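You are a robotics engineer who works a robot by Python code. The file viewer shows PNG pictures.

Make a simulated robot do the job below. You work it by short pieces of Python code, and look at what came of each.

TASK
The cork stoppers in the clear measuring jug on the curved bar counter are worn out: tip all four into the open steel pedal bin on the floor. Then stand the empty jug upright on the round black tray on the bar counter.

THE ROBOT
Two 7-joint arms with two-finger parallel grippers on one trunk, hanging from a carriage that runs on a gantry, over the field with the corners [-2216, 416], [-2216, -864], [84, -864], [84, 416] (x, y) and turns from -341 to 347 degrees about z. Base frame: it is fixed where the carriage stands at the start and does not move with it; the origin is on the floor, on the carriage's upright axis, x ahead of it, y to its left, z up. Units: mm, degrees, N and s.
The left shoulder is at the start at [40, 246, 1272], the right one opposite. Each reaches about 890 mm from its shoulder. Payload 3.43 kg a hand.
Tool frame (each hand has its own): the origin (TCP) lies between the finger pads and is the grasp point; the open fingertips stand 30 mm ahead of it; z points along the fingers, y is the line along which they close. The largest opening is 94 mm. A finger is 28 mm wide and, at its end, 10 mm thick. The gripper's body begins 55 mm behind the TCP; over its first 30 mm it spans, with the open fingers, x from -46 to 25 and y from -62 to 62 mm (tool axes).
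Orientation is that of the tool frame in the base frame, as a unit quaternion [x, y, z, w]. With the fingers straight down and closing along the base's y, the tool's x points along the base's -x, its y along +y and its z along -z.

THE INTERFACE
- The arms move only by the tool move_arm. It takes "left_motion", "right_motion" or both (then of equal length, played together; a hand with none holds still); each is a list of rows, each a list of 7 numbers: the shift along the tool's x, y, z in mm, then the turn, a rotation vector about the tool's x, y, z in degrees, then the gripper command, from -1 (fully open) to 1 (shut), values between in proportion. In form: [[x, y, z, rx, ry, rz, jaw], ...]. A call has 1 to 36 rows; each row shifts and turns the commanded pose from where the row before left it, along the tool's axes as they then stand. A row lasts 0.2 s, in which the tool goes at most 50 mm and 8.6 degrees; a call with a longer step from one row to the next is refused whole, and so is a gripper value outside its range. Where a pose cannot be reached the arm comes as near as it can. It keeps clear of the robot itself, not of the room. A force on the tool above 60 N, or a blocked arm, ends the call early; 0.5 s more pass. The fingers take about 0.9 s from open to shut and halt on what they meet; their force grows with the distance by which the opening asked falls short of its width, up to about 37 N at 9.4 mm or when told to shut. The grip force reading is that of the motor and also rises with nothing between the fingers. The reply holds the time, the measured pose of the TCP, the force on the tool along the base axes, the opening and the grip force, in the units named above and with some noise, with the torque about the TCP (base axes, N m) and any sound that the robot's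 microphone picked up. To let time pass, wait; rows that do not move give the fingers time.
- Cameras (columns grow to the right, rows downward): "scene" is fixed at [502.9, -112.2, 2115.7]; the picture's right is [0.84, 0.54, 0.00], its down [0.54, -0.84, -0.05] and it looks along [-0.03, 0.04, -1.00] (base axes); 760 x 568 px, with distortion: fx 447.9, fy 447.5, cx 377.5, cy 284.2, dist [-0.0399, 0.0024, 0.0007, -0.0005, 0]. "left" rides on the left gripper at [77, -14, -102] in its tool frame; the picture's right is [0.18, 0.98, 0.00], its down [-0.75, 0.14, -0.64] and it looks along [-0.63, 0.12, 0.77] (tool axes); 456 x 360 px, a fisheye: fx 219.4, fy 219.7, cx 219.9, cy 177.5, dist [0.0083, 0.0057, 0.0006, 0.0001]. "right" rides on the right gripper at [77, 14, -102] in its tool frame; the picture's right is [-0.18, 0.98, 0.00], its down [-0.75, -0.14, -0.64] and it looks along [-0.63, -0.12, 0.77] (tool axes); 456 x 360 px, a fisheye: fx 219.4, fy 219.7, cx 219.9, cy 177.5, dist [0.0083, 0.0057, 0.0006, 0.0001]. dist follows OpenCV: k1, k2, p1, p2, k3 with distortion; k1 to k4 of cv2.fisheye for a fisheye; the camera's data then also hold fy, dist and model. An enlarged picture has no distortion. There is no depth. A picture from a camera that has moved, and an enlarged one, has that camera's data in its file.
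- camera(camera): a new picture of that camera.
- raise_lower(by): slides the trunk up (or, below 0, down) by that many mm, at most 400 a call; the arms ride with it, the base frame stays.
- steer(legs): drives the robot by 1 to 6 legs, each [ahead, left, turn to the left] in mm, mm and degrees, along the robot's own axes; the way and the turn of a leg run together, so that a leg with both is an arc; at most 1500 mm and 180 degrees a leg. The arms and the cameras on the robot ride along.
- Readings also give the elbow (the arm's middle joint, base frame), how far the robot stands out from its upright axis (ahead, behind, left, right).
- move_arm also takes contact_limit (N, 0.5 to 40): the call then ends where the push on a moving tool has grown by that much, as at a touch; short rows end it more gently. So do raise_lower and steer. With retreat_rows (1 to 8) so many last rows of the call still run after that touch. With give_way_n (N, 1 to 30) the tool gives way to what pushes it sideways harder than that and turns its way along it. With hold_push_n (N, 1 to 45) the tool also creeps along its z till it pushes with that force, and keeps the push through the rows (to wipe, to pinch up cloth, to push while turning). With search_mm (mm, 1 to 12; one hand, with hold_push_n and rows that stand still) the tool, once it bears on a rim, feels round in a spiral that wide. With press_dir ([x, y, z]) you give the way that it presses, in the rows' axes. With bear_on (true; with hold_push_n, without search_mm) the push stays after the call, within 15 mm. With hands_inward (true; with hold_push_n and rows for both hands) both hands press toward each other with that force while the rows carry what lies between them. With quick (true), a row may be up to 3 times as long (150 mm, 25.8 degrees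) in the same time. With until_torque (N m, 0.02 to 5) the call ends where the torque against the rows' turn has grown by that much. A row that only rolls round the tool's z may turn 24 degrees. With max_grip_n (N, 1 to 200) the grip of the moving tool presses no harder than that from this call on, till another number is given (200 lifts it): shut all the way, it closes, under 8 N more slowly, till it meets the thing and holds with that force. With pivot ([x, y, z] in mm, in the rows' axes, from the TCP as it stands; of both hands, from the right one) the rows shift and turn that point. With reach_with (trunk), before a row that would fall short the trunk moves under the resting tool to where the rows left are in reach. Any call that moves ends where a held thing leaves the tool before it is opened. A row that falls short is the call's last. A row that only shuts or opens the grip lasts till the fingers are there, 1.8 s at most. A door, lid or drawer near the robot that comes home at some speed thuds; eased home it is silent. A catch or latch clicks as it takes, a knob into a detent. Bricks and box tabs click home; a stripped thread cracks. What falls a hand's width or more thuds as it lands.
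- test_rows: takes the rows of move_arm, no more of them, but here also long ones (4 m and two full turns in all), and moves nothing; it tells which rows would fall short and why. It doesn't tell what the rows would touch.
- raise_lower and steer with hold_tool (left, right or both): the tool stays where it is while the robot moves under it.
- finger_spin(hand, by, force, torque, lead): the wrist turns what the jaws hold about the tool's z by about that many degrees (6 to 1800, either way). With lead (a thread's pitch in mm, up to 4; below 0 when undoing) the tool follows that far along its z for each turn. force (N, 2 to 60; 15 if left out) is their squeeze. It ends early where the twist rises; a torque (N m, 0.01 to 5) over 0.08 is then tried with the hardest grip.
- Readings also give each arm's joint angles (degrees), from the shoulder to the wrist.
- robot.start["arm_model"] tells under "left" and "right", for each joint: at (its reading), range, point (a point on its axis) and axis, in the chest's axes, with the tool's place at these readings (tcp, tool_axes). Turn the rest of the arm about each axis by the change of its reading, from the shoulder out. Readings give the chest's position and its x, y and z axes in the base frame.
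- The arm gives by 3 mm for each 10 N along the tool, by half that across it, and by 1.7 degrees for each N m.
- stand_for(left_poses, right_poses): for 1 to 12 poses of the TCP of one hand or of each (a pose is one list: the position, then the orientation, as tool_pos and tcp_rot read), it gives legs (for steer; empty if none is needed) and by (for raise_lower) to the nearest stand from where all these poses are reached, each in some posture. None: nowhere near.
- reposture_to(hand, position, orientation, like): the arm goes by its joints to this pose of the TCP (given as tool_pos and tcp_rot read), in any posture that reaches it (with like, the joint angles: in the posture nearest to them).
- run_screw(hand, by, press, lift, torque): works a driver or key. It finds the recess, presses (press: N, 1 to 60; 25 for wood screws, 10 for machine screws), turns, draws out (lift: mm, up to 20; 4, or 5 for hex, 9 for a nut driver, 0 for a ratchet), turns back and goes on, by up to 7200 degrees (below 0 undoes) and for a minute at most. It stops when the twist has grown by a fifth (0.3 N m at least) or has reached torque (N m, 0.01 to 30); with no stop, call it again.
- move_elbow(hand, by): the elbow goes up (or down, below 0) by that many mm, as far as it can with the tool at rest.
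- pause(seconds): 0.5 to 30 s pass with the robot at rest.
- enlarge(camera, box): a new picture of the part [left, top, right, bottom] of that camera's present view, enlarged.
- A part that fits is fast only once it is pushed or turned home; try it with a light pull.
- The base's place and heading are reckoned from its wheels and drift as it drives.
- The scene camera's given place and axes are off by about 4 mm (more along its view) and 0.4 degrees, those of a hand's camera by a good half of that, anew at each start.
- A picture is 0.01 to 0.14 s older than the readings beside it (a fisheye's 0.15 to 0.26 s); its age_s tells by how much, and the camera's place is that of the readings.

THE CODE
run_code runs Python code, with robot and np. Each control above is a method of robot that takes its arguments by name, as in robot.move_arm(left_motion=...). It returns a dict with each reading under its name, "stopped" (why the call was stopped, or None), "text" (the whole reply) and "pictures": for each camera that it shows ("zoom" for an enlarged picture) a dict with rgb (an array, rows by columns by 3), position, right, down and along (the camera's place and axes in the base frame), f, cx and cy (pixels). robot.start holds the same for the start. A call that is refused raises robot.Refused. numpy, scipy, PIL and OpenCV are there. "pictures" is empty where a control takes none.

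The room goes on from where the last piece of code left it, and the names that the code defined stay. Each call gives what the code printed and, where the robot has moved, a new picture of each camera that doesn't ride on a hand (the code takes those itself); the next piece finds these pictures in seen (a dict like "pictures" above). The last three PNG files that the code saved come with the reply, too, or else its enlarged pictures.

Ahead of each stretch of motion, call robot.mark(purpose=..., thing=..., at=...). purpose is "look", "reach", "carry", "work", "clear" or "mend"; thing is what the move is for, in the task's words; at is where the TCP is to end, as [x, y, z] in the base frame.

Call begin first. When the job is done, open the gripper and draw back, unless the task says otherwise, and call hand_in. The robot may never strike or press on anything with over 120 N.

Request:
begin()

```text
The code runs in /workdir/runs/start0.
clock: 0.0
left_tool_pos: [567.2, 9.0, 1199.5]
left_tcp_rot: [0.0, 1.0, 0.0, 0.0]
left_force: [0.5, 0.1, 0.0]
left_torque: [-0.02, 0.01, 0.02]
left_grip_width: 93.7
left_gripper_force: 0.1
left_joint angles: [123.7, -5.3, -119.1, 57.1, -83.6, 45.0, 146.1]
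left_elbow: [327.6, 189.7, 1442.5]
right_tool_pos: [363.9, -382.7, 1211.9]
right_tcp_rot: [0.0, 1.0, 0.0, 0.0]
right_force: [0.0, 0.2, -0.1]
right_torque: [-0.01, 0.01, 0.02]
right_grip_width: 94.0
right_gripper_force: 0.0
right_joint angles: [-5.5, 129.3, 21.1, 121.8, -77.1, 39.4, 136.0]
right_elbow: [90.0, -499.7, 1492.8]
trunk travel left (down, up): [-425.0, 356.0]
robot x, y, heading: [0.8, 2.1, 0.1]
stands out: [621.0, 94.0, 309.0, 586.0]
chest position: [-0.2, -0.5, 1272.6]
chest axes: [[1.0, 0.0, 0.0], [0.0, 1.0, 0.0], [0.0, 0.0, 1.0]]
at 0 s; pictures: scene
```

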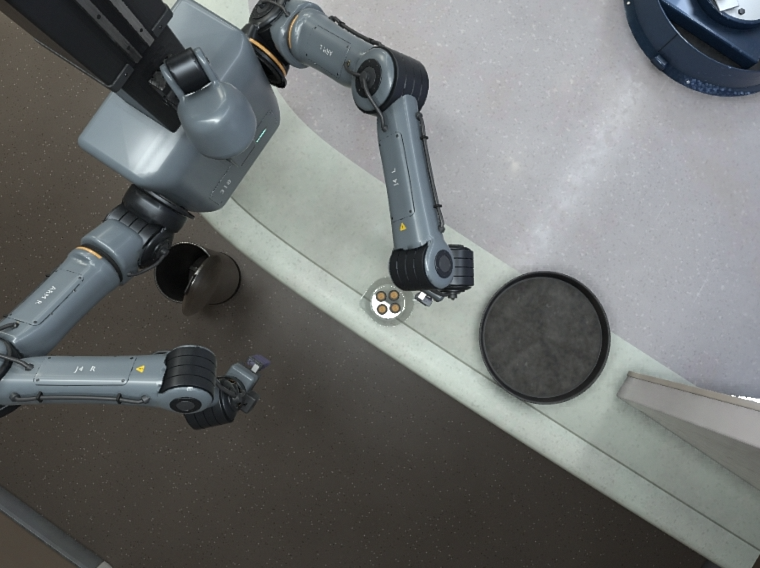

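```python
from PIL import Image
import json
print(robot.start.keys())
print(robot.start['arm_model'])
def save(p,name,scale=1):
    im=Image.fromarray(np.asarray(p['rgb']).astype('uint8'))
    if scale!=1: im=im.resize((im.width*scale,im.height*scale),Image.LANCZOS)
    im.save(name)
def info(p): return {k:v for k,v in p.items() if k!='rgb'}
S0=robot.start['pictures']['scene']; print(info(S0))
z1=robot.enlarge(camera='scene',box=[340,255,440,345])['pictures']['zoom']; save(z1,'z1.png'); print(info(z1))
z2=robot.enlarge(camera='scene',box=[140,220,270,340])['pictures']['zoom']; save(z2,'z2.png'); print(info(z2))
L0=robot.camera(camera='left')['pictures']['left']; R0=robot.camera(camera='right')['pictures']['right']
print(info(L0),info(R0))
im=np.hstack([L0['rgb'],R0['rgb']]); save({'rgb':im},'lr.png',2)
```

```text
dict_keys(['stopped', 'text', 'clock', 'left_tool_pos', 'left_tcp_rot', 'left_force', 'left_torque', 'left_grip_width', 'left_gripper_force', 'left_joint angles', 'left_elbow', 'right_tool_pos', 'right_tcp_rot', 'right_force', 'right_torque', 'right_grip_width', 'right_gripper_force', 'right_joint angles', 'right_elbow', 'trunk travel left (down, up)', 'robot x, y, heading', 'stands out', 'chest position', 'chest axes', 'pictures', 'arm_model'])
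{'left': {'at': [123.65, -5.33, -119.06, 57.13, -83.65, 45.01, 146.1], 'range': [[-66.0, 170.0], [-23.0, 147.0], [-147.0, 147.0], [2.0, 144.0], [-84.0, 84.0], [-115.0, 115.0], [-172.0, 172.0]], 'point': [[40.0, 173.2, 0.0], [40.0, 246.2, 0.0], [124.2, 236.7, 56.1], [327.1, 187.5, 172.9], [520.7, -21.3, 172.9], [566.6, 9.5, 117.7], [566.6, 9.5, 62.7]], 'axis': [[0.0, -1.0, 0.0], [-0.5541, 0.0, 0.8324], [-0.8288, 0.0928, -0.5517], [0.5219, 0.4837, -0.7026], [-0.5867, -0.3944, -0.7073], [-0.5577, 0.8301, -0.0002], [-0.0002, 0.0001, 1.0]], 'slides': [False, False, False, False, False, False, False], 'tcp': [566.7, 9.5, -72.3], 'tool_axes': [[-1.0, 0.0, -0.0002], [0.0, 1.0, -0.0001], [0.0002, -0.0001, -1.0]]}, 'right': {'at': [-5.5, 129.28, 21.12, 121.84, -77.1, 39.39, 135.96], 'range': [[-66.0, 170.0], [-23.0, 147.0], [-147.0, 147.0], [2.0, 144.0], [-84.0, 84.0], [-115.0, 115.0], [-172.0, 172.0]], 'point': [[40.0, -173.2, 0.0], [40.0, -246.2, 0.0], [46.2, -324.9, 64.1], [90.4, -501.3, 219.4], [328.4, -347.7, 190.4], [364.1, -382.2, 130.0], [364.1, -382.2, 75.0]], 'axis': [[0.0, -1.0, 0.0], [-0.9954, 0.0, 0.0958], [0.0606, -0.7741, 0.6302], [-0.2894, 0.5906, 0.7533], [0.5555, -0.5373, 0.6346], [0.6952, 0.7188, 0.0], [0.0001, -0.0001, -1.0]], 'slides': [False, False, False, False, False, False, False], 'tcp': [364.1, -382.2, -60.0], 'tool_axes': [[-1.0, 0.0001, -0.0001], [0.0001, 1.0, -0.0001], [0.0001, -0.0001, -1.0]]}}
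{'position': array([ 502.9, -112.2, 2115.7]), 'right': array([0.8422, 0.5392, 0.    ]), 'down': array([ 0.5384, -0.841 , -0.0532]), 'along': array([-0.0287,  0.0448, -0.9986]), 'f': 447.9, 'cx': 377.5, 'cy': 284.2, 'fy': 447.5, 'dist': array([-0.0399,  0.0024,  0.0007, -0.0005,  0.    ]), 'model': 'radial', 'age_s': 0.044}
{'position': array([ 502.9, -112.2, 2115.7]), 'right': array([0.8422, 0.5392, 0.    ]), 'down': array([ 0.5384, -0.841 , -0.0532]), 'along': array([-0.0287,  0.0448, -0.9986]), 'f': 2821.4, 'cx': 300.8, 'cy': 184.4, 'age_s': 0.044}
{'position': array([ 502.9, -112.2, 2115.7]), 'right': array([0.8422, 0.5392, 0.    ]), 'down': array([ 0.5384, -0.841 , -0.0532]), 'along': array([-0.0287,  0.0448, -0.9986]), 'f': 2095.9, 'cx': 1194.2, 'cy': 304.5, 'age_s': 0.044}
{'position': array([ 489.8,   -5.3, 1302.2]), 'right': array([-1.838e-01,  9.830e-01, -8.000e-04]), 'down': array([0.7535, 0.1413, 0.6422]), 'along': array([ 0.6313,  0.1174, -0.7666]), 'f': 219.4, 'cx': 219.9, 'cy': 177.5, 'fy': 219.7, 'dist': array([0.0083, 0.0057, 0.0006, 0.0001]), 'model': 'fisheye', 'age_s': 0.223} {'position': array([ 286.4, -367.2, 1313.6]), 'right': array([1.845e-01, 9.828e-01, 3.000e-04]), 'down': array([ 0.7533, -0.1416,  0.6423]), 'along': array([ 0.6313, -0.1182, -0.7666]), 'f': 219.4, 'cx': 219.9, 'cy': 177.5, 'fy': 219.7, 'dist': array([0.0083, 0.0057, 0.0006, 0.0001]), 'model': 'fisheye', 'age_s': 0.251}
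at 0 s; pictures: z1.png, z2.png, lr.png
```

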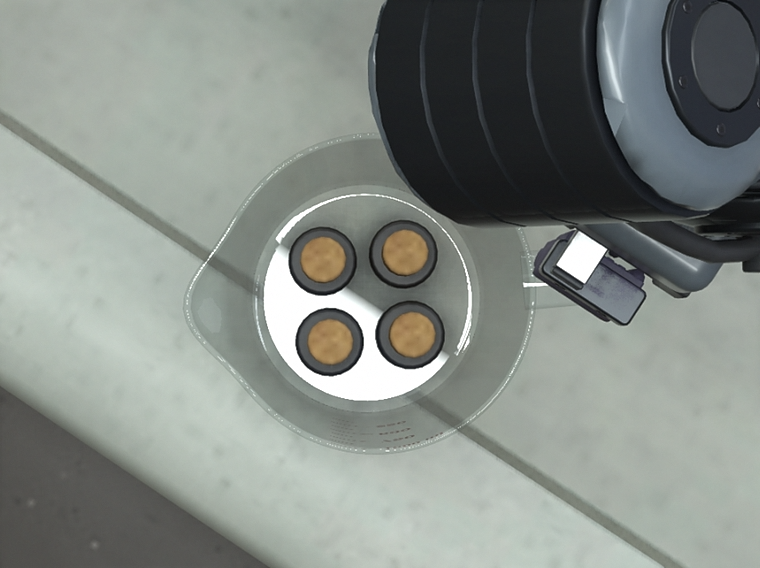

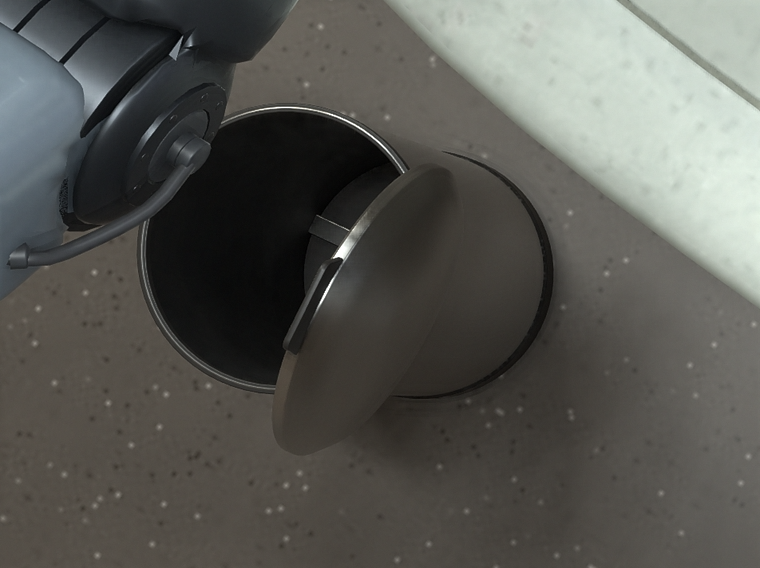

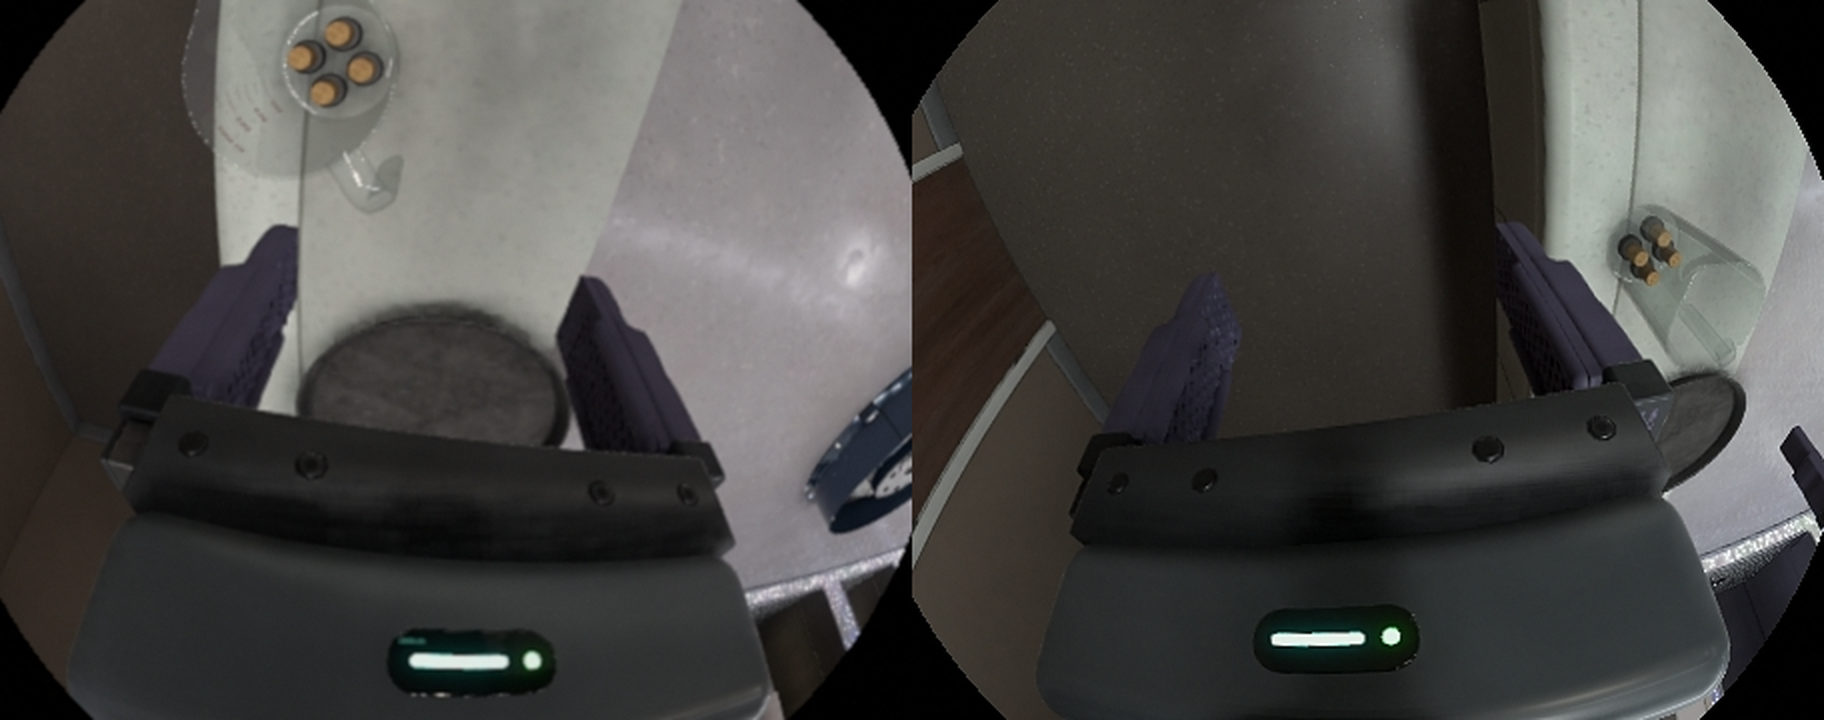

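```python
zl=robot.enlarge(camera='left',box=[80,0,230,120])['pictures']['zoom']; save(zl,'zl.png'); print(info(zl))
zr=robot.enlarge(camera='right',box=[335,90,440,200])['pictures']['zoom']; save(zr,'zr.png'); print(info(zr))
zt=robot.enlarge(camera='scene',box=[440,250,650,420])['pictures']['zoom']; save(zt,'zt.png'); print(info(zt))
```

```text
{'position': array([ 489.8,   -5.3, 1302.2]), 'right': array([-1.838e-01,  9.830e-01, -8.000e-04]), 'down': array([0.7535, 0.1413, 0.6422]), 'along': array([ 0.6313,  0.1174, -0.7666]), 'f': 432.8, 'cx': 430.3, 'cy': 558.6, 'age_s': 0.223}
{'position': array([ 286.4, -367.2, 1313.6]), 'right': array([1.845e-01, 9.828e-01, 3.000e-04]), 'down': array([ 0.7533, -0.1416,  0.6423]), 'along': array([ 0.6313, -0.1182, -0.7666]), 'f': 421.4, 'cx': -244.3, 'cy': 333.9, 'age_s': 0.251}
{'position': array([ 502.9, -112.2, 2115.7]), 'right': array([0.8422, 0.5392, 0.    ]), 'down': array([ 0.5384, -0.841 , -0.0532]), 'along': array([-0.0287,  0.0448, -0.9986]), 'f': 1469.5, 'cx': -178.4, 'cy': 114.4, 'age_s': 0.044}
at 0 s; pictures: zl.png, zr.png, zt.png
```

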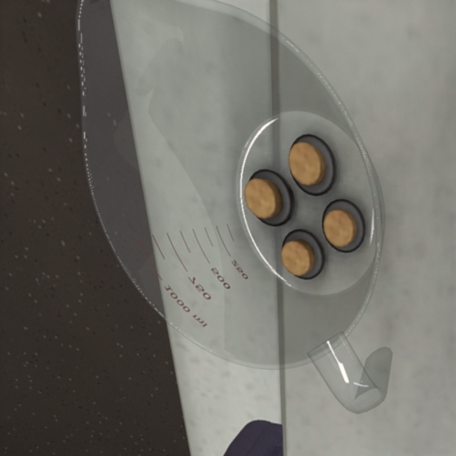

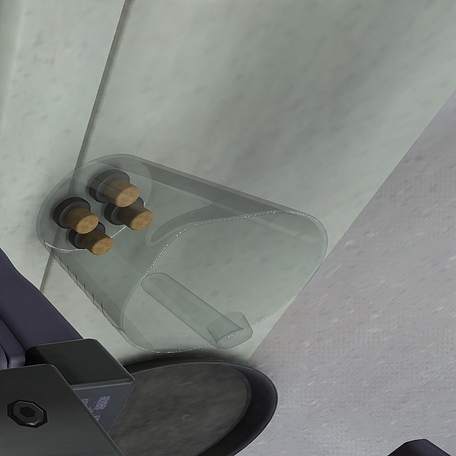

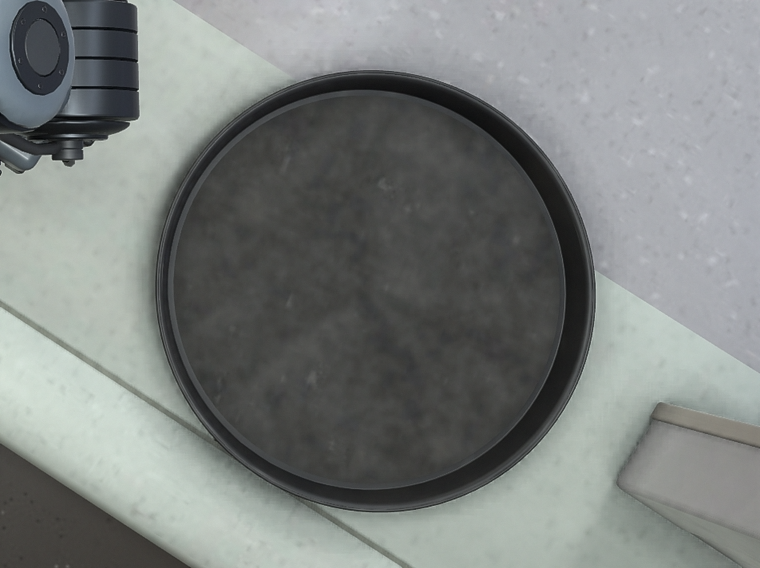

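```python
from PIL import ImageOps, ImageDraw
def show(p,name,box=None,scale=2,ac=True,grid=None,pts=None):
    im=Image.fromarray(np.asarray(p['rgb']).astype('uint8'))
    if box is None: box=[0,0,im.width,im.height]
    im=im.crop(box)
    if ac: im=ImageOps.autocontrast(im,cutoff=0.5)
    im=im.resize((int(im.width*scale),int(im.height*scale)),Image.LANCZOS)
    d=ImageDraw.Draw(im)
    if grid:
        for x in range(int(np.ceil(box[0]/grid))*grid,box[2],grid):
            d.line([( (x+0.5-box[0])*scale,0),((x+0.5-box[0])*scale,8)],fill=(255,255,0)); d.text(((x+0.5-box[0])*scale+2,8),str(x),fill=(255,255,0))
        for y in range(int(np.ceil(box[1]/grid))*grid,box[3],grid):
            d.line([(0,(y+0.5-box[1])*scale),(8,(y+0.5-box[1])*scale)],fill=(255,255,0)); d.text((10,(y+0.5-box[1])*scale-4),str(y),fill=(255,255,0))
    if pts is not None:
        for q in pts:
            x,y=(q[0]+0.5-box[0])*scale,(q[1]+0.5-box[1])*scale
            d.ellipse([x-1.2,y-1.2,x+1.2,y+1.2],fill=(255,0,0))
    im.save(name)
zr2=robot.enlarge(camera='right',box=[345,98,430,190])['pictures']['zoom']; print(info(zr2))
zl2=robot.enlarge(camera='left',box=[150,55,215,120])['pictures']['zoom']; print(info(zl2))
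show(zr2,'a.png',scale=2.5,grid=50); show(zl2,'b.png',scale=2,grid=50); show(zl,'c.png',scale=2.5,grid=50)
```

```text
{'position': array([ 286.4, -367.2, 1313.6]), 'right': array([1.845e-01, 9.828e-01, 3.000e-04]), 'down': array([ 0.7533, -0.1416,  0.6423]), 'along': array([ 0.6313, -0.1182, -0.7666]), 'f': 539.6, 'cx': -345.2, 'cy': 356.9, 'age_s': 0.251}
{'position': array([ 489.8,   -5.3, 1302.2]), 'right': array([-1.838e-01,  9.830e-01, -8.000e-04]), 'down': array([0.7535, 0.1413, 0.6422]), 'along': array([ 0.6313,  0.1174, -0.7666]), 'f': 1205.7, 'cx': 463.9, 'cy': 778.3, 'age_s': 0.223}
at 0 s; pictures: a.png, b.png, c.png
```

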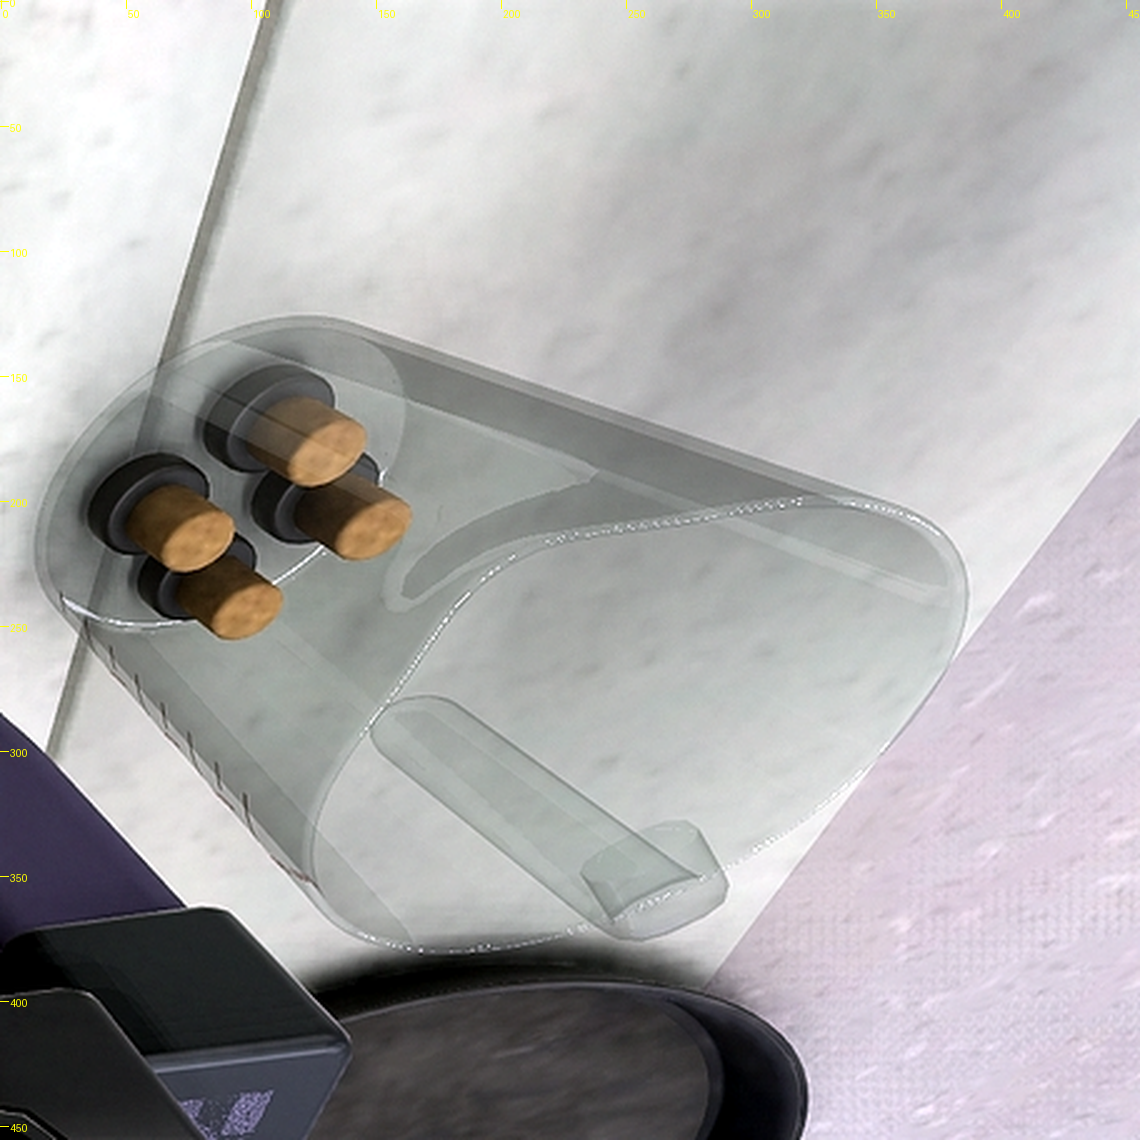

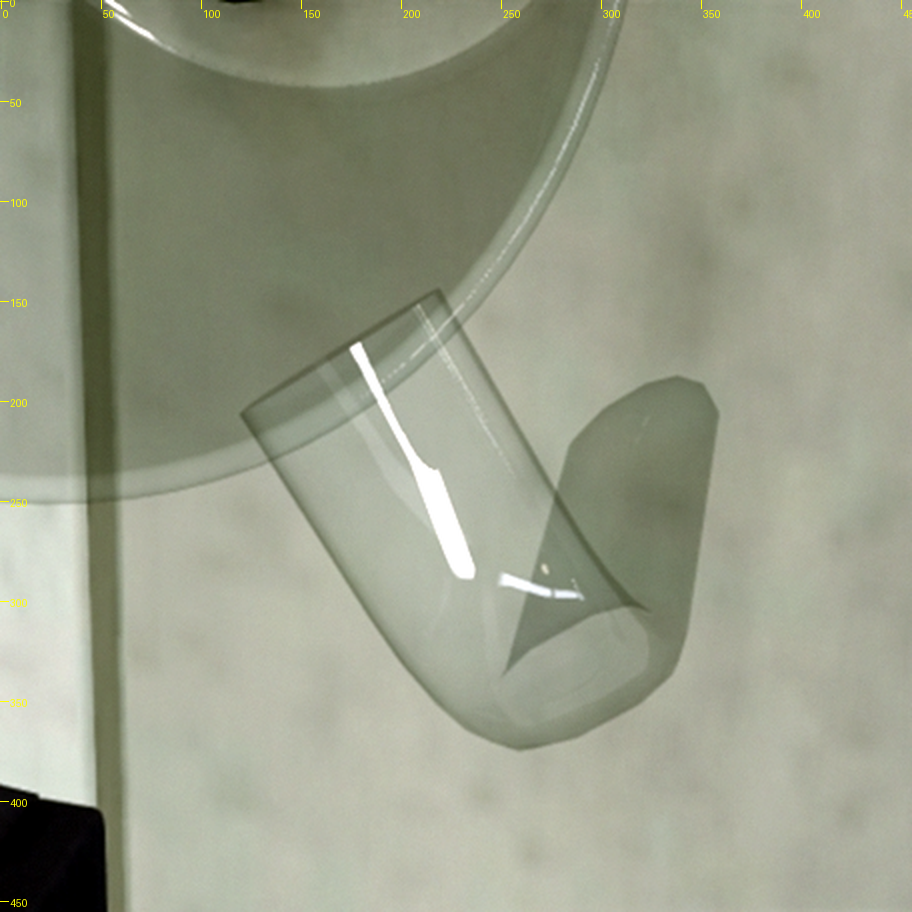

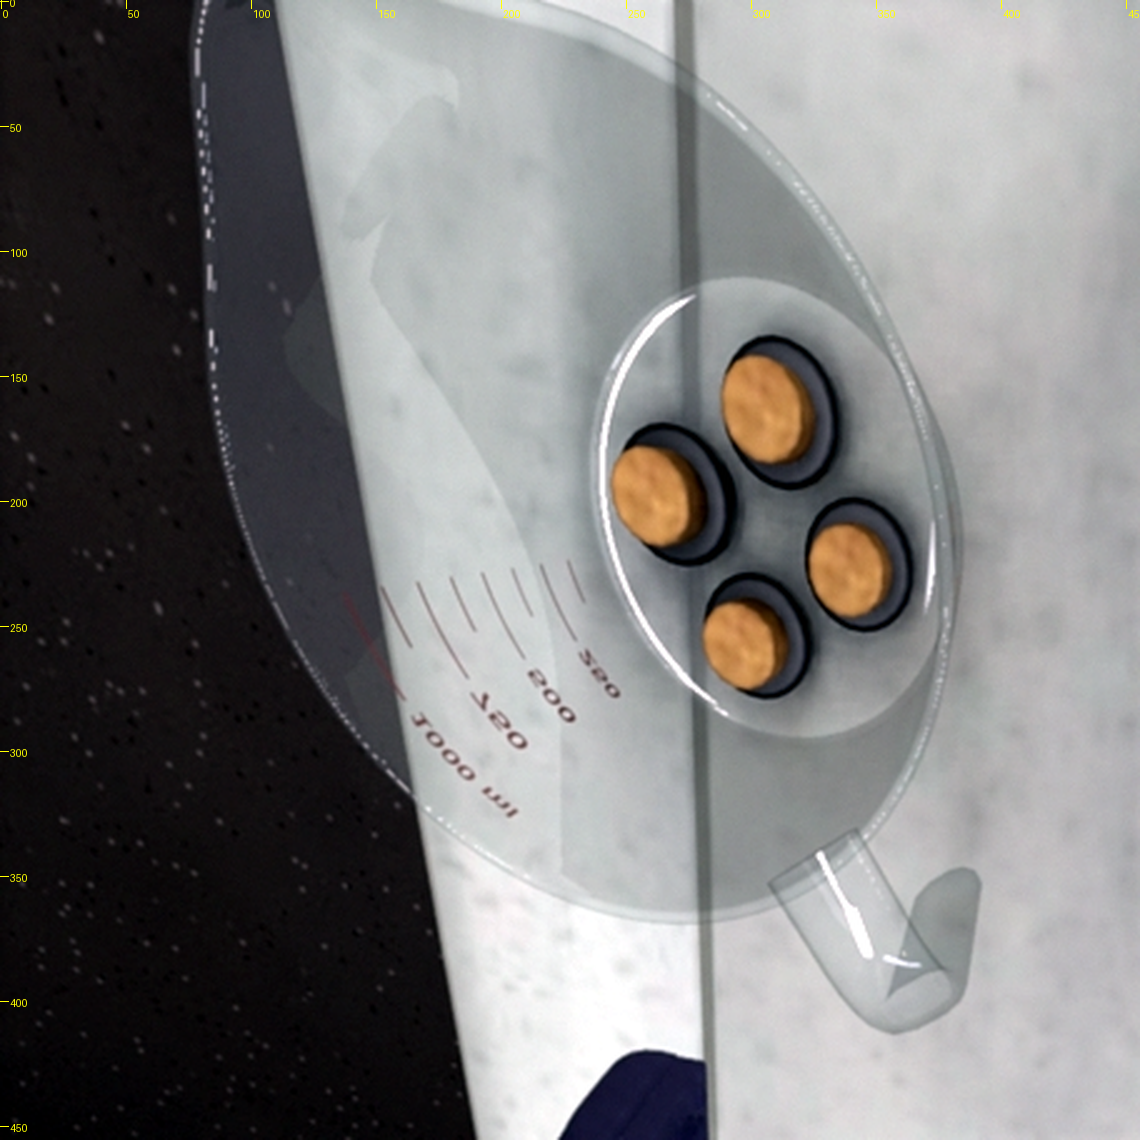

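```python
import cv2
from scipy.spatial.transform import Rotation as Rot
from scipy.optimize import least_squares
def axes(p):
    A=np.array([p['right'],p['down'],p['along']],float).T
    U,_,Vt=np.linalg.svd(A); return U@Vt
def ray(p,u,v):
    f=p['f']; fy=p.get('fy',f)
    K=np.array([[f,0,p['cx']],[0,fy,p['cy']],[0,0,1.]])
    m=p.get('model')
    pt=np.array([[[u,v]]],float)
    if m=='fisheye': x,y=cv2.fisheye.undistortPoints(pt,K,np.array(p['dist'],float))[0,0]
    elif m=='radial': x,y=cv2.undistortPoints(pt,K,np.array(p['dist'],float))[0,0]
    else: x,y=(u-p['cx'])/f,(v-p['cy'])/fy
    d=axes(p)@np.array([x,y,1.]); return np.array(p['position'],float),d/np.linalg.norm(d)
def proj(p,X):
    X=np.atleast_2d(np.array(X,float)); c=(X-p['position'])@axes(p)
    f=p['f']; fy=p.get('fy',f); m=p.get('model')
    if m=='fisheye':
        r=np.hypot(c[:,0],c[:,1]); th=np.arctan2(r,c[:,2]); k=p['dist']
        td=th*(1+k[0]*th**2+k[1]*th**4+k[2]*th**6+k[3]*th**8)
        x,y=c[:,0]/r*td,c[:,1]/r*td
    else:
        x,y=c[:,0]/c[:,2],c[:,1]/c[:,2]
        if m=='radial':
            k=p['dist']; r2=x*x+y*y; s=1+k[0]*r2+k[1]*r2**2
            x,y=x*s+2*k[2]*x*y+k[3]*(r2+2*x*x), y*s+k[2]*(r2+2*y*y)+2*k[3]*x*y
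    return np.c_[x*f+p['cx'],y*fy+p['cy']]
def tri(*obs):
    A=np.zeros((3,3));b=np.zeros(3);rs=[]
    for p,u,v in obs:
        o,d=ray(p,u,v); M=np.eye(3)-np.outer(d,d); A+=M;b+=M@o; rs.append((o,M))
    X=np.linalg.solve(A,b); return X.round(1),[round(float(np.linalg.norm(M@(X-o))),1) for o,M in rs]
def onz(p,u,v,z):
    o,d=ray(p,u,v); return o+d*(z-o[2])/d[2]
def s(x,y,k): return (x/k-0.5,y/k-0.5)
cs={'A':((323,259),(762,408),(326,455)),'B':((404,252),(846,571),(374,530)),'C':((330,342),(651,496),(197,541)),'D':((411,335),(741,644),(246,612))}
for k,(a,b,c) in cs.items():
    print(k,tri((z1,*a),(zl,*s(*b,2.5)),(zr2,*s(*c,2.5))), tri((zl,*s(*b,2.5)),(zr2,*s(*c,2.5))))
# handle bottom end
print('hbot',tri((zl2,*s(650,430,2)),(zr2,*s(415,722,2.5))))
print('hroot',tri((zl2,*s(340,355,2)),(zr2,*s(645,845,2.5))))
print('hcorner',tri((zl2,*s(590,700,2)),(zr2,*s(675,910,2.5))))
```

```text
A (array([489.7, -80.1, 958.3]), [4.3, 1.4, 3.8]) (array([487.2, -79.9, 959.6]), [1.7, 1.7])
B (array([516.2, -59.2, 958.1]), [4.4, 1.0, 4.5]) (array([513.7, -58.8, 959.6]), [2.2, 2.2])
C (array([ 510.5, -106.7,  958. ]), [4.4, 1.2, 4.2]) (array([ 508. , -106.2,  959.5]), [2.0, 2.0])
D (array([537. , -85.9, 957.9]), [4.5, 1.0, 4.2]) (array([534.3, -85.2, 959.5]), [1.9, 1.9])
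hbot (array([583.1, -24. , 962.5]), [2.5, 2.5])
hroot (array([ 554.2,  -47.1, 1056.8]), [3.7, 3.7])
hcorner (array([ 584.6,  -21.6, 1051.5]), [3.4, 3.4])
at 0 s; pictures: none, as the robot has not moved
```

```python
def fitcirc(obs,x0,fixz=None):
    def res(q):
        z=q[3] if fixz is None else fixz
        out=[]
        for p,pts in obs:
            for u,v in pts:
                X=onz(p,u,v,z); out.append(np.hypot(X[0]-q[0],X[1]-q[1])-q[2])
        return out
    r=least_squares(res,x0); return r.x.round(1),np.round(r.fun,1)
S=lambda L,k:[s(x,y,k) for x,y in L]
rim=[(zl,S([(411,800),(500,870),(690,923),(870,830),(945,650),(940,460),(880,300),(800,178),(700,78),(300,668),(235,490)],2.5)),
(zr2,S([(968,590),(930,520),(850,497),(945,680),(870,770),(760,850),(560,938),(440,953),(340,922),(303,850),(340,770)],2.5)),
(z1,[(370,453),(535,300),(500,385),(300,440),(300,153),(370,132),(250,195)])]
print(fitcirc(rim,[512,-83,60,1070])); print(fitcirc(rim[:2],[512,-83,60,1070]))
for o in rim: print(fitcirc([o],[512,-83,60,1070],1070)[0])
base=[(zl,S([(590,450),(740,276),(820,738),(935,640),(620,620),(640,330)],2.5)),(zr2,S([(35,550),(310,316),(100,415),(200,345)],2.5)),(z1,[(254,300),(366,186),(366,412),(479,300)])]
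print(fitcirc(base,[512,-83,45,925]))
print('spout',onz(z1,184,305,1070))
# tray
tr=[(zt,[(155,290),(596,290),(370,69),(375,512),(220,135),(530,135),(530,449),(220,449)])]
for z in (930,950,960): print(z,fitcirc(tr,[850,130,170,z],z))
ti=[(zt,[(168,290),(566,290),(367,90),(367,490)])]
for z in (925,930): print(z,fitcirc(ti,[850,130,170,z],z))
# bin
b0=[(z2,[(554,270),(540,335),(500,375),(430,398),(520,190),(480,160)])]
print('bin base',fitcirc(b0,[0,-400,110,0],10))
b1=[(z2,[(137,250),(280,103),(350,118),(400,158),(160,325),(210,377),(270,393),(225,116)])]
for z in (250,300,350,400,450): print(z,fitcirc(b1,[0,-400,110,z],z))
```

```text
(array([ 513. ,  -83. ,   59.2, 1068.7]), array([ 1.3,  1.4,  0.5, -1. , -0.8,  0.2, -0. ,  0. ,  0.4,  2.3,  0.3,
        2.8,  4.1,  4.3,  2.4,  0.9, -1.6, -3.8, -5. , -5.2, -2.4, -2.6,
        3.7,  3.7,  3.1,  3.9, -5. , -3. , -5.1]))
(array([ 510.5,  -83.1,   59. , 1069.7]), array([ 2.8,  3.4,  2.9,  0.8, -0.2, -0.3, -1.3, -1.8, -1.8,  2.9, -0.1,
        1. ,  2.1,  2.5,  0.9,  0.1, -1.7, -2.6, -3.3, -3.4, -1. , -1.8]))
[ 512.8  -83.5   59.4 1070. ]
[ 507.7  -82.5   58.3 1070. ]
[ 517.2  -85.    59.2 1070. ]
(array([513.8, -84.2,  48.8, 925. ]), array([ 0.4,  0.5, -0.8, -1.5,  2.8, -0.6, -4. ,  5.4,  0.1,  2.5, -4.7,
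       -3.6,  1.4,  2.1]))
spout [ 460.5406701  -126.27063295 1070.        ]
930 (array([919.1,  62.1, 176.9, 930. ]), array([-0. ,  0.4,  0.7, -0.5, -2.2,  1. , -1.7,  2.2]))
950 (array([912.1,  59.2, 173.9, 950. ]), array([-0. ,  0.4,  0.7, -0.4, -2.2,  1. , -1.6,  2.1]))
960 (array([908.6,  57.7, 172.4, 960. ]), array([-0. ,  0.4,  0.7, -0.4, -2.1,  1. , -1.6,  2.1]))
925 (array([914.9,  59.9, 160.5, 925. ]), array([-0., -0.,  0.,  0.]))
930 (array([913.1,  59.2, 159.8, 930. ]), array([-0., -0.,  0.,  0.]))
bin base (array([1039203. ,  482846.2, 1146195.5,       0. ]), array([-47.2, -43. ,  -9.3,  56.9,  -1. ,  43.6]))
250 (array([-262.9, -424.1,  130.1,  250. ]), array([ 0.6,  0. , -0.5,  0.1, -1.6,  1.2, -0.2,  0.4]))
300 (array([-242.3, -415.7,  126.6,  300. ]), array([ 0.5,  0. , -0.5,  0.1, -1.6,  1.2, -0.2,  0.3]))
350 (array([-221.8, -407.4,  123.2,  350. ]), array([ 0.5,  0. , -0.4,  0.1, -1.5,  1.1, -0.2,  0.3]))
400 (array([-201.3, -399. ,  119.7,  400. ]), array([ 0.5,  0. , -0.4,  0.1, -1.5,  1.1, -0.2,  0.3]))
450 (array([-180.8, -390.7,  116.2,  450. ]), array([ 0.5,  0. , -0.4,  0.1, -1.4,  1.1, -0.2,  0.3]))
at 0 s; pictures: none, as the robot has not moved
```

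```python
print('bin base',fitcirc(b0,[-300,-450,130,0],5))
zb=robot.enlarge(camera='scene',box=[148,235,250,322])['pictures']['zoom']; print(info(zb))
def gam(p,g=0.55):
    q=dict(p); q['rgb']=255*(np.asarray(p['rgb'])/255.)**g; return q
show(gam(zb),'a.png',scale=1.6,grid=50)
show(gam(S0,0.7),'b.png',scale=2,grid=50,ac=False)
```

```text
bin base (array([-222.4, -407.3,  124.4,    0. ]), array([-0.6,  1.9, -0.8, -0.2, -1.4,  1.1]))
{'position': array([ 502.9, -112.2, 2115.7]), 'right': array([0.8422, 0.5392, 0.    ]), 'down': array([ 0.5384, -0.841 , -0.0532]), 'along': array([-0.0287,  0.0448, -0.9986]), 'f': 2894.9, 'cx': 1542.5, 'cy': 321.9, 'age_s': 0.044}
at 0 s; pictures: a.png, b.png
```

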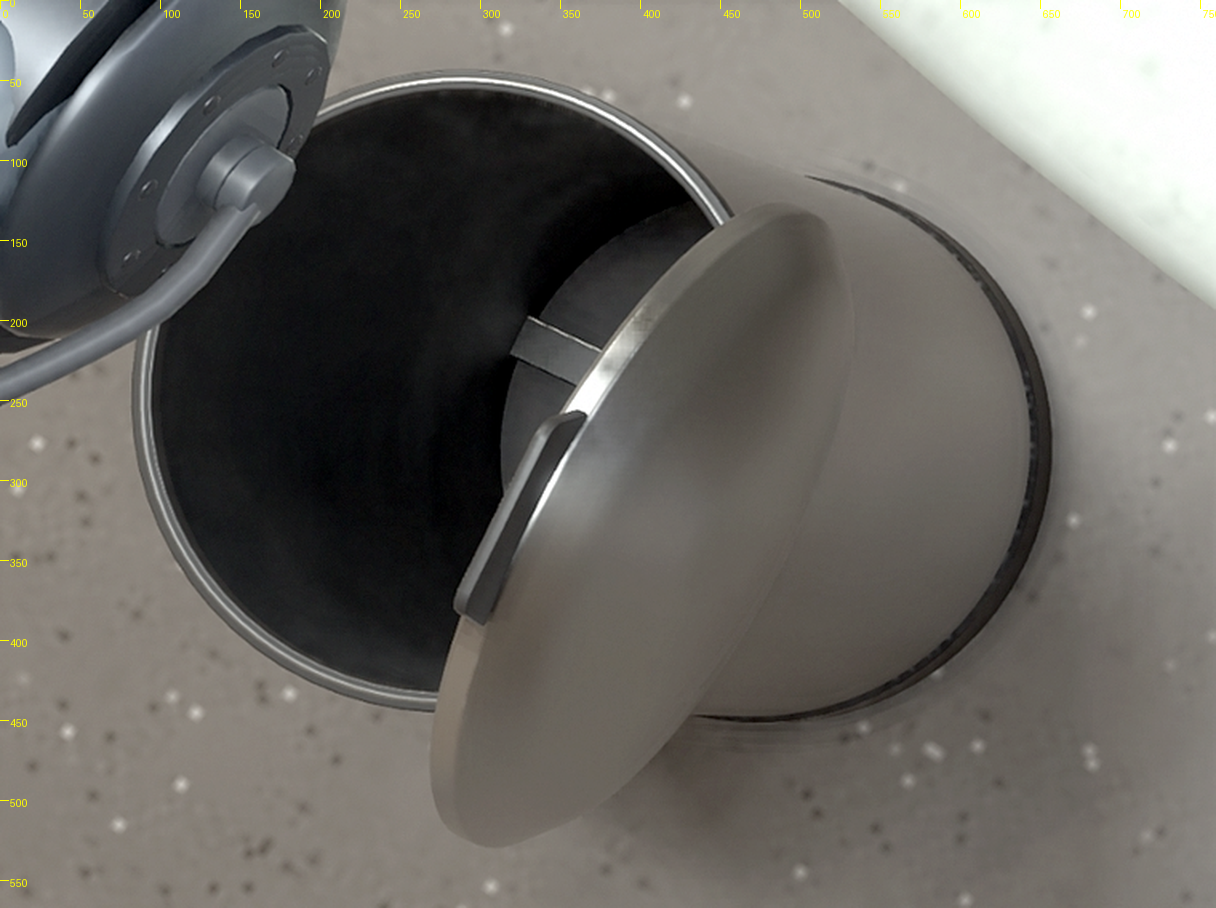

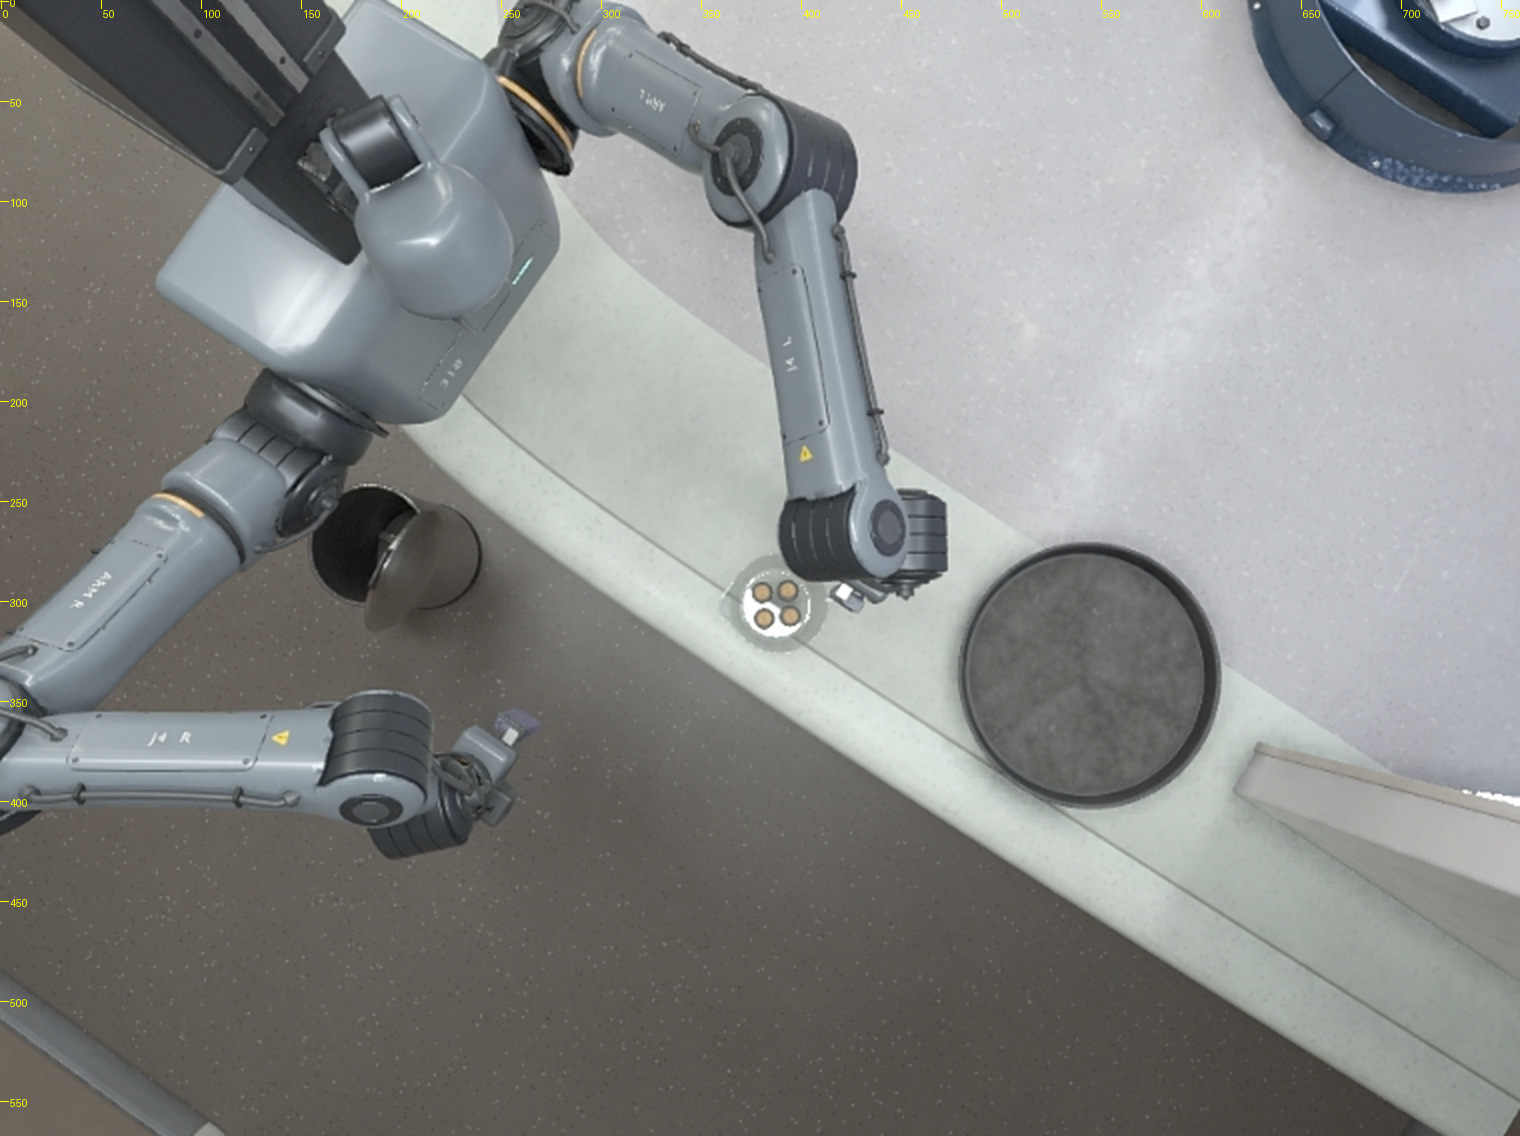

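```python
for nm,L in {'near edge':[(400,430),(480,505),(600,590),(800,715),(1000,830),(1300,1020)],'far edge':[(555,190),(600,260),(700,335),(900,460),(1230,668),(1380,765)],'seam':[(465,395),(560,470),(720,578),(1050,800)],'thing':[(1235,790),(1258,743)]}.items():
    print(nm,[onz(S0,x/2,y/2,922)[:2].round().tolist() for x,y in L])
print('back', [[onz(S0,x/2,y/2,z).round().tolist() for x,y in [(0,970),(220,1130)]] for z in (0,900)])
# lid
for z in (550,575,600,625): print(z,onz(zb,*s(525,512,1.6),z).round())
for z in (450,475,500): print(z,onz(zb,*s(790,205,1.6),z).round(),onz(zb,*s(480,845,1.6),z).round())
AM=robot.start['arm_model']
def fk(hand,q,allp=False):
    m=AM[hand]; R=np.eye(3); t=np.zeros(3); P=[];Ax=[]
    for i in range(7):
        a=np.array(m['axis'][i]); a=a/np.linalg.norm(a); p=np.array(m['point'][i])
        P.append(R@p+t); Ax.append(R@a)
        Ri=Rot.from_rotvec(a*np.radians(q[i]-m['at'][i])).as_matrix()
        t=R@(p-Ri@p)+t; R=R@Ri
    pos=R@np.array(m['tcp'])+t; RR=R@Rot.from_matrix(np.array(m['tool_axes']).T).as_matrix()
    return (pos,RR,np.array(P),np.array(Ax)) if allp else (pos,RR)
for q in ([0]*7,[0,0,0,90,0,0,0]):
    pos,RR,P,Ax=fk('left',q,True); print(pos.round(),RR.round(2),P.round(),Ax.round(2),sep='\n')
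```

```text
near edge [[-38.0, -160.0], [111.0, -186.0], [310.0, -194.0], [624.0, -190.0], [928.0, -176.0], [1405.0, -174.0]]
far edge [[-46.0, 233.0], [62.0, 183.0], [234.0, 169.0], [554.0, 170.0], [1078.0, 173.0], [1322.0, 173.0]]
seam [[10.0, -72.0], [176.0, -88.0], [436.0, -95.0], [964.0, -107.0]]
thing [[1169.0, 38.0], [1163.0, 108.0]]
back [[[-560.0, -1800.0, 0.0], [96.0, -1811.0, 0.0]], [[-108.0, -1082.0, 900.0], [269.0, -1088.0, 900.0]]]
550 [ -97. -396.  550.]
575 [ -87. -391.  575.]
600 [ -78. -387.  600.]
625 [ -68. -382.  625.]
450 [-117. -270.  450.] [ -82. -522.  450.]
475 [-107. -268.  475.] [ -73. -516.  475.]
500 [ -98. -265.  500.] [ -65. -509.  500.]
[  40.  246. -890.]
[[-1.  0. -0.]
 [ 0.  1.  0.]
 [ 0.  0. -1.]]
[[  40.  173.    0.]
 [  40.  246.    0.]
 [  40.  246. -102.]
 [  71.  246. -339.]
 [  40.  246. -622.]
 [  40.  246. -700.]
 [  40.  246. -755.]]
[[ 0. -1.  0.]
 [ 1.  0.  0.]
 [-0. -0.  1.]
 [-0. -1. -0.]
 [ 1. -0. -0.]
 [-0. -1. -0.]
 [ 0. -0.  1.]]
[ 622.  246. -370.]
[[-0.  0.  1.]
 [ 0.  1. -0.]
 [-1.  0. -0.]]
[[  40.  173.    0.]
 [  40.  246.    0.]
 [  40.  246. -102.]
 [  71.  246. -339.]
 [ 354.  246. -370.]
 [ 432.  246. -370.]
 [ 487.  246. -370.]]
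[[ 0. -1.  0.]
 [ 1.  0.  0.]
 [-0. -0.  1.]
 [-0. -1. -0.]
 [ 0. -0.  1.]
 [-0. -1. -0.]
 [-1.  0.  0.]]
at 0 s; pictures: none, as the robot has not moved
```

```python
_c={}
for h in AM:
    m=AM[h]; a=np.array(m['axis']); a/=np.linalg.norm(a,axis=1)[:,None]
    _c[h]=(a,np.array(m['point']),np.array(m['at']),np.array(m['tcp']),Rot.from_matrix(np.array(m['tool_axes']).T).as_matrix(),np.array(m['range']))
def rod(a,t):
    K=np.array([[0,-a[2],a[1]],[a[2],0,-a[0]],[-a[1],a[0],0]]); return np.eye(3)+np.sin(t)*K+(1-np.cos(t))*K@K
def fk(hand,q,allp=False):
    A,Pp,at,tcp,T,_=_c[hand]; R=np.eye(3); t=np.zeros(3); P=[];Ax=[]
    for i in range(7):
        P.append(R@Pp[i]+t); Ax.append(R@A[i]); Ri=rod(A[i],np.radians(q[i]-at[i]))
        t=R@(Pp[i]-Ri@Pp[i])+t; R=R@Ri
    return (R@tcp+t,R@T,np.array(P),np.array(Ax)) if allp else (R@tcp+t,R@T)
def Rz(d): return rod([0,0,1],np.radians(d))
def ik(hand,pos,R,stand,q0,it=60,center=0.0):
    # stand = x,y,heading,chest z
    B=Rz(stand[2]); p=B.T@(np.array(pos)-[stand[0],stand[1],stand[3]]); Rt=B.T@R
    rg=_c[hand][5]; q=np.array(q0,float); mid=rg.mean(1); hw=(rg[:,1]-rg[:,0])/2
    for k in range(it):
        x,Rr,P,Ax=fk(hand,q,True)
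        e=np.r_[p-x,200*Rot.from_matrix(Rt@Rr.T).as_rotvec()]
        J=np.vstack([np.cross(Ax,x-P).T,200*Ax.T])
        if np.linalg.norm(e)<0.3 and (center==0 or k>8): break
        u=(q-mid)/hw; W=np.diag(1/(1+ 4*u**8))
        act=np.ones(7)
        for _ in range(3):
            Wa=W*act; Ji=Wa@J.T@np.linalg.inv(J@Wa@J.T+100*np.eye(6))
            dq=np.degrees(Ji@e)
            if center and k<8: dq+=(np.eye(7)-Ji@J)@(-center*u**5*act)
            bad=((q<=rg[:,0]+1e-6)&(dq<0))|((q>=rg[:,1]-1e-6)&(dq>0))
            if not bad.any(): break
            act[bad]=0
        mx=np.abs(dq).max()
        if mx>20: dq*=20/mx
        q=np.clip(q+dq,rg[:,0],rg[:,1])
    return q,np.linalg.norm(e)
def margin(hand,q):
    rg=_c[hand][5]; return np.minimum(q-rg[:,0],rg[:,1]-q).min()
def toolR(yaw,pitch,roll=0):
    y,p=np.radians([yaw,pitch]); h=np.array([np.cos(y),np.sin(y),0]); u=np.array([0,0,1.])
    z=h*np.cos(p)-u*np.sin(p); x=h*np.sin(p)+u*np.cos(p)
    return np.c_[x,np.cross(z,x),z]@Rz(roll)
C=np.array([512,-83,0.]); e=np.array([np.cos(np.radians(40)),np.sin(np.radians(40)),0])
G=C+100*e+[0,0,1020]
q0=np.array(robot.start['left_joint angles'])
rng=np.random.default_rng(0)
def sols(hand,pos,R,st,n=20):
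    rg=_c[hand][5]; out=[]
    for i in range(n):
        q,er=ik(hand,pos,R,st,rng.uniform(rg[:,0],rg[:,1]),center=4)
        if er<1: out.append(q)
    out.sort(key=lambda q:-margin(hand,q)); return out
for ph in (20,35):
  for st in [(80,100,0,1272),(80,100,-20,1272),(80,100,-40,1272),(80,300,-20,1272),(80,300,-45,1272),(80,0,-30,1272),(80,400,-70,1272)]:
    o=sols('left',G-40*toolR(220,ph)[:,2],toolR(220,ph),st,14)
    print(ph,st,len(o),[ (q.round().astype(int).tolist(),round(margin('left',q))) for q in o[:2]])
```

```text
20 (80, 100, 0, 1272) 8 [([83, -8, -123, 26, -9, 99, -124], 15), ([84, -9, -123, 26, -12, 100, -127], 14)]
20 (80, 100, -20, 1272) 5 [([86, 21, -140, 49, 78, 77, -52], 6), ([87, 24, -105, 55, -67, 76, -172], 0)]
20 (80, 100, -40, 1272) 3 [([107, 62, -139, 91, -4, 69, -124], 8), ([110, 60, -146, 91, 6, 68, -118], 1)]
20 (80, 300, -20, 1272) 7 [([79, -8, -116, 16, 1, 90, -108], 14), ([78, -8, -117, 15, 5, 91, -104], 13)]
20 (80, 300, -45, 1272) 4 [([86, 46, -107, 72, -19, 62, -124], 40), ([94, 43, -129, 73, 16, 62, -100], 18)]
20 (80, 0, -30, 1272) 4 [([102, 58, -129, 86, -30, 76, -147], 18), ([109, 55, -147, 87, 4, 77, -123], 0)]
20 (80, 400, -70, 1272) 5 [([93, 72, -120, 83, -3, 55, -113], 27), ([103, 69, -137, 83, 12, 55, -104], 10)]
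35 (80, 100, 0, 1272) 5 [([95, -7, -128, 41, -28, 86, -140], 16), ([95, -4, -132, 45, 3, 84, -113], 15)]
35 (80, 100, -20, 1272) 2 [([98, 29, -115, 73, -44, 65, -147], 25), ([93, 28, -105, 68, -62, 61, -160], 12)]
35 (80, 100, -40, 1272) 7 [([83, 65, -89, 92, -64, 49, -154], 18), ([72, 63, -73, 90, -73, 44, -158], 11)]
35 (80, 300, -20, 1272) 7 [([91, -3, -127, 36, -4, 76, -109], 20), ([91, -5, -122, 32, -22, 77, -124], 18)]
35 (80, 300, -45, 1272) 1 [([110, 36, -146, 79, 13, 55, -99], 1)]
35 (80, 0, -30, 1272) 4 [([95, 60, -106, 88, -66, 57, -164], 8), ([-54, 143, 1, 93, 38, 64, -104], 4)]
35 (80, 400, -70, 1272) 4 [([47, 59, -31, 76, -79, 24, -151], 5), ([119, 66, -146, 88, -10, 48, -112], 1)]
at 0 s; pictures: none, as the robot has not moved
```

```python
print([onz(R0,u,v,0).round() for u,v in [(72,170),(98,208),(20,68),(3,30)]])
from scipy.spatial.transform import Slerp
def Rq(q): return Rot.from_quat(q).as_matrix()
def interp(p0,Ra,p1,Rb,n):
    sl=Slerp([0,1],Rot.from_matrix([Ra,Rb]))
    return [(p0+(p1-p0)*t,sl(t).as_matrix()) for t in np.linspace(0,1,n+1)[1:]]
def track(path,st,q,hand='left',center=3):
    Q=[];E=[]
    for p,R in path:
        q,er=ik(hand,p,R,st,q,it=30,center=center); Q.append(q);E.append(er)
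    return np.array(Q),np.array(E)
def world(st,p): return Rz(st[2])@p+[st[0],st[1],st[3]]
for ph in (25,35):
  for st in [(80,100,0,1272),(80,200,0,1272),(80,100,-20,1272),(80,200,-20,1272),(80,300,-20,1272),(80,200,-30,1272),(80,300,-30,1272),(80,300,-45,1272)]:
    p,R=fk('left',q0); p=world(st,p); R=Rz(st[2])@R
    Rg=toolR(220,ph,180); pre=G-55*Rg[:,2]
    path=interp(p,R,pre,Rg,16)+interp(pre,Rg,G,Rg,3)
    Q,E=track(path,st,q0)
    print(ph,st,'err',E.max().round(1),'pre',Q[15].round().astype(int),'G',Q[-1].round().astype(int),round(min(margin('left',q) for q in Q[6:])))
```

```text
[array([ 1040., -1847.,     0.]), array([ 1535., -1850.,     0.]), array([   53., -1833.,     0.]), array([ -298., -1863.,     0.])]
25 (80, 100, 0, 1272) err 0.0 pre [  87   -8 -126   28  -13   98   52] G [  88   -5 -124   42  -13   87   53] 15
25 (80, 200, 0, 1272) err 44.4 pre [  85  -17 -124   22   -2   92   67] G [  81  -23 -125   17  -10   91   60] 0
25 (80, 100, -20, 1272) err 0.0 pre [  93   29 -114   65  -44   75   29] G [  87   29 -105   70  -47   66   29] 30
25 (80, 200, -20, 1272) err 0.0 pre [  90   15 -113   51  -36   77   39] G [  86   13 -107   55  -39   68   38] 30
25 (80, 300, -20, 1272) err 0.0 pre [  84   -6 -119   21  -14   88   60] G [  83   -7 -117   28  -12   79   62] 16
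25 (80, 200, -30, 1272) err 0.0 pre [  89   34 -106   67  -41   67   37] G [  84   32 -100   70  -42   59   38] 30
25 (80, 300, -30, 1272) err 0.0 pre [  88   16 -109   47  -34   72   44] G [  84   14 -104   49  -36   65   43] 30
25 (80, 300, -45, 1272) err 0.0 pre [  86   46 -100   71  -38   59   44] G [ 80  42 -95  73 -38  52  45] 29
35 (80, 100, 0, 1272) err 0.0 pre [  95   -8 -129   38  -27   89   41] G [  94   -7 -125   46  -29   79   40] 15
35 (80, 200, 0, 1272) err 11.6 pre [  86  -23 -132   15   -9   93   62] G [  84  -23 -132   21    4   87   74] 0
35 (80, 100, -20, 1272) err 0.0 pre [  98   29 -113   70  -51   66   27] G [  91   29 -106   74  -52   57   29] 27
35 (80, 200, -20, 1272) err 0.0 pre [  95   14 -114   55  -44   69   35] G [  90   13 -108   58  -47   61   35] 28
35 (80, 300, -20, 1272) err 0.0 pre [  91   -6 -122   29  -27   80   51] G [  89   -8 -120   32  -25   74   53] 15
35 (80, 200, -30, 1272) err 0.0 pre [  95   33 -107   71  -48   59   36] G [  88   31 -102   73  -48   51   37] 27
35 (80, 300, -30, 1272) err 0.0 pre [  93   15 -111   51  -42   65   41] G [  89   12 -106   51  -44   58   40] 27
35 (80, 300, -45, 1272) err 0.0 pre [  92   44 -102   74  -46   52   43] G [ 86  41 -97  75 -45  45  44] 26
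at 0 s; pictures: none, as the robot has not moved
```

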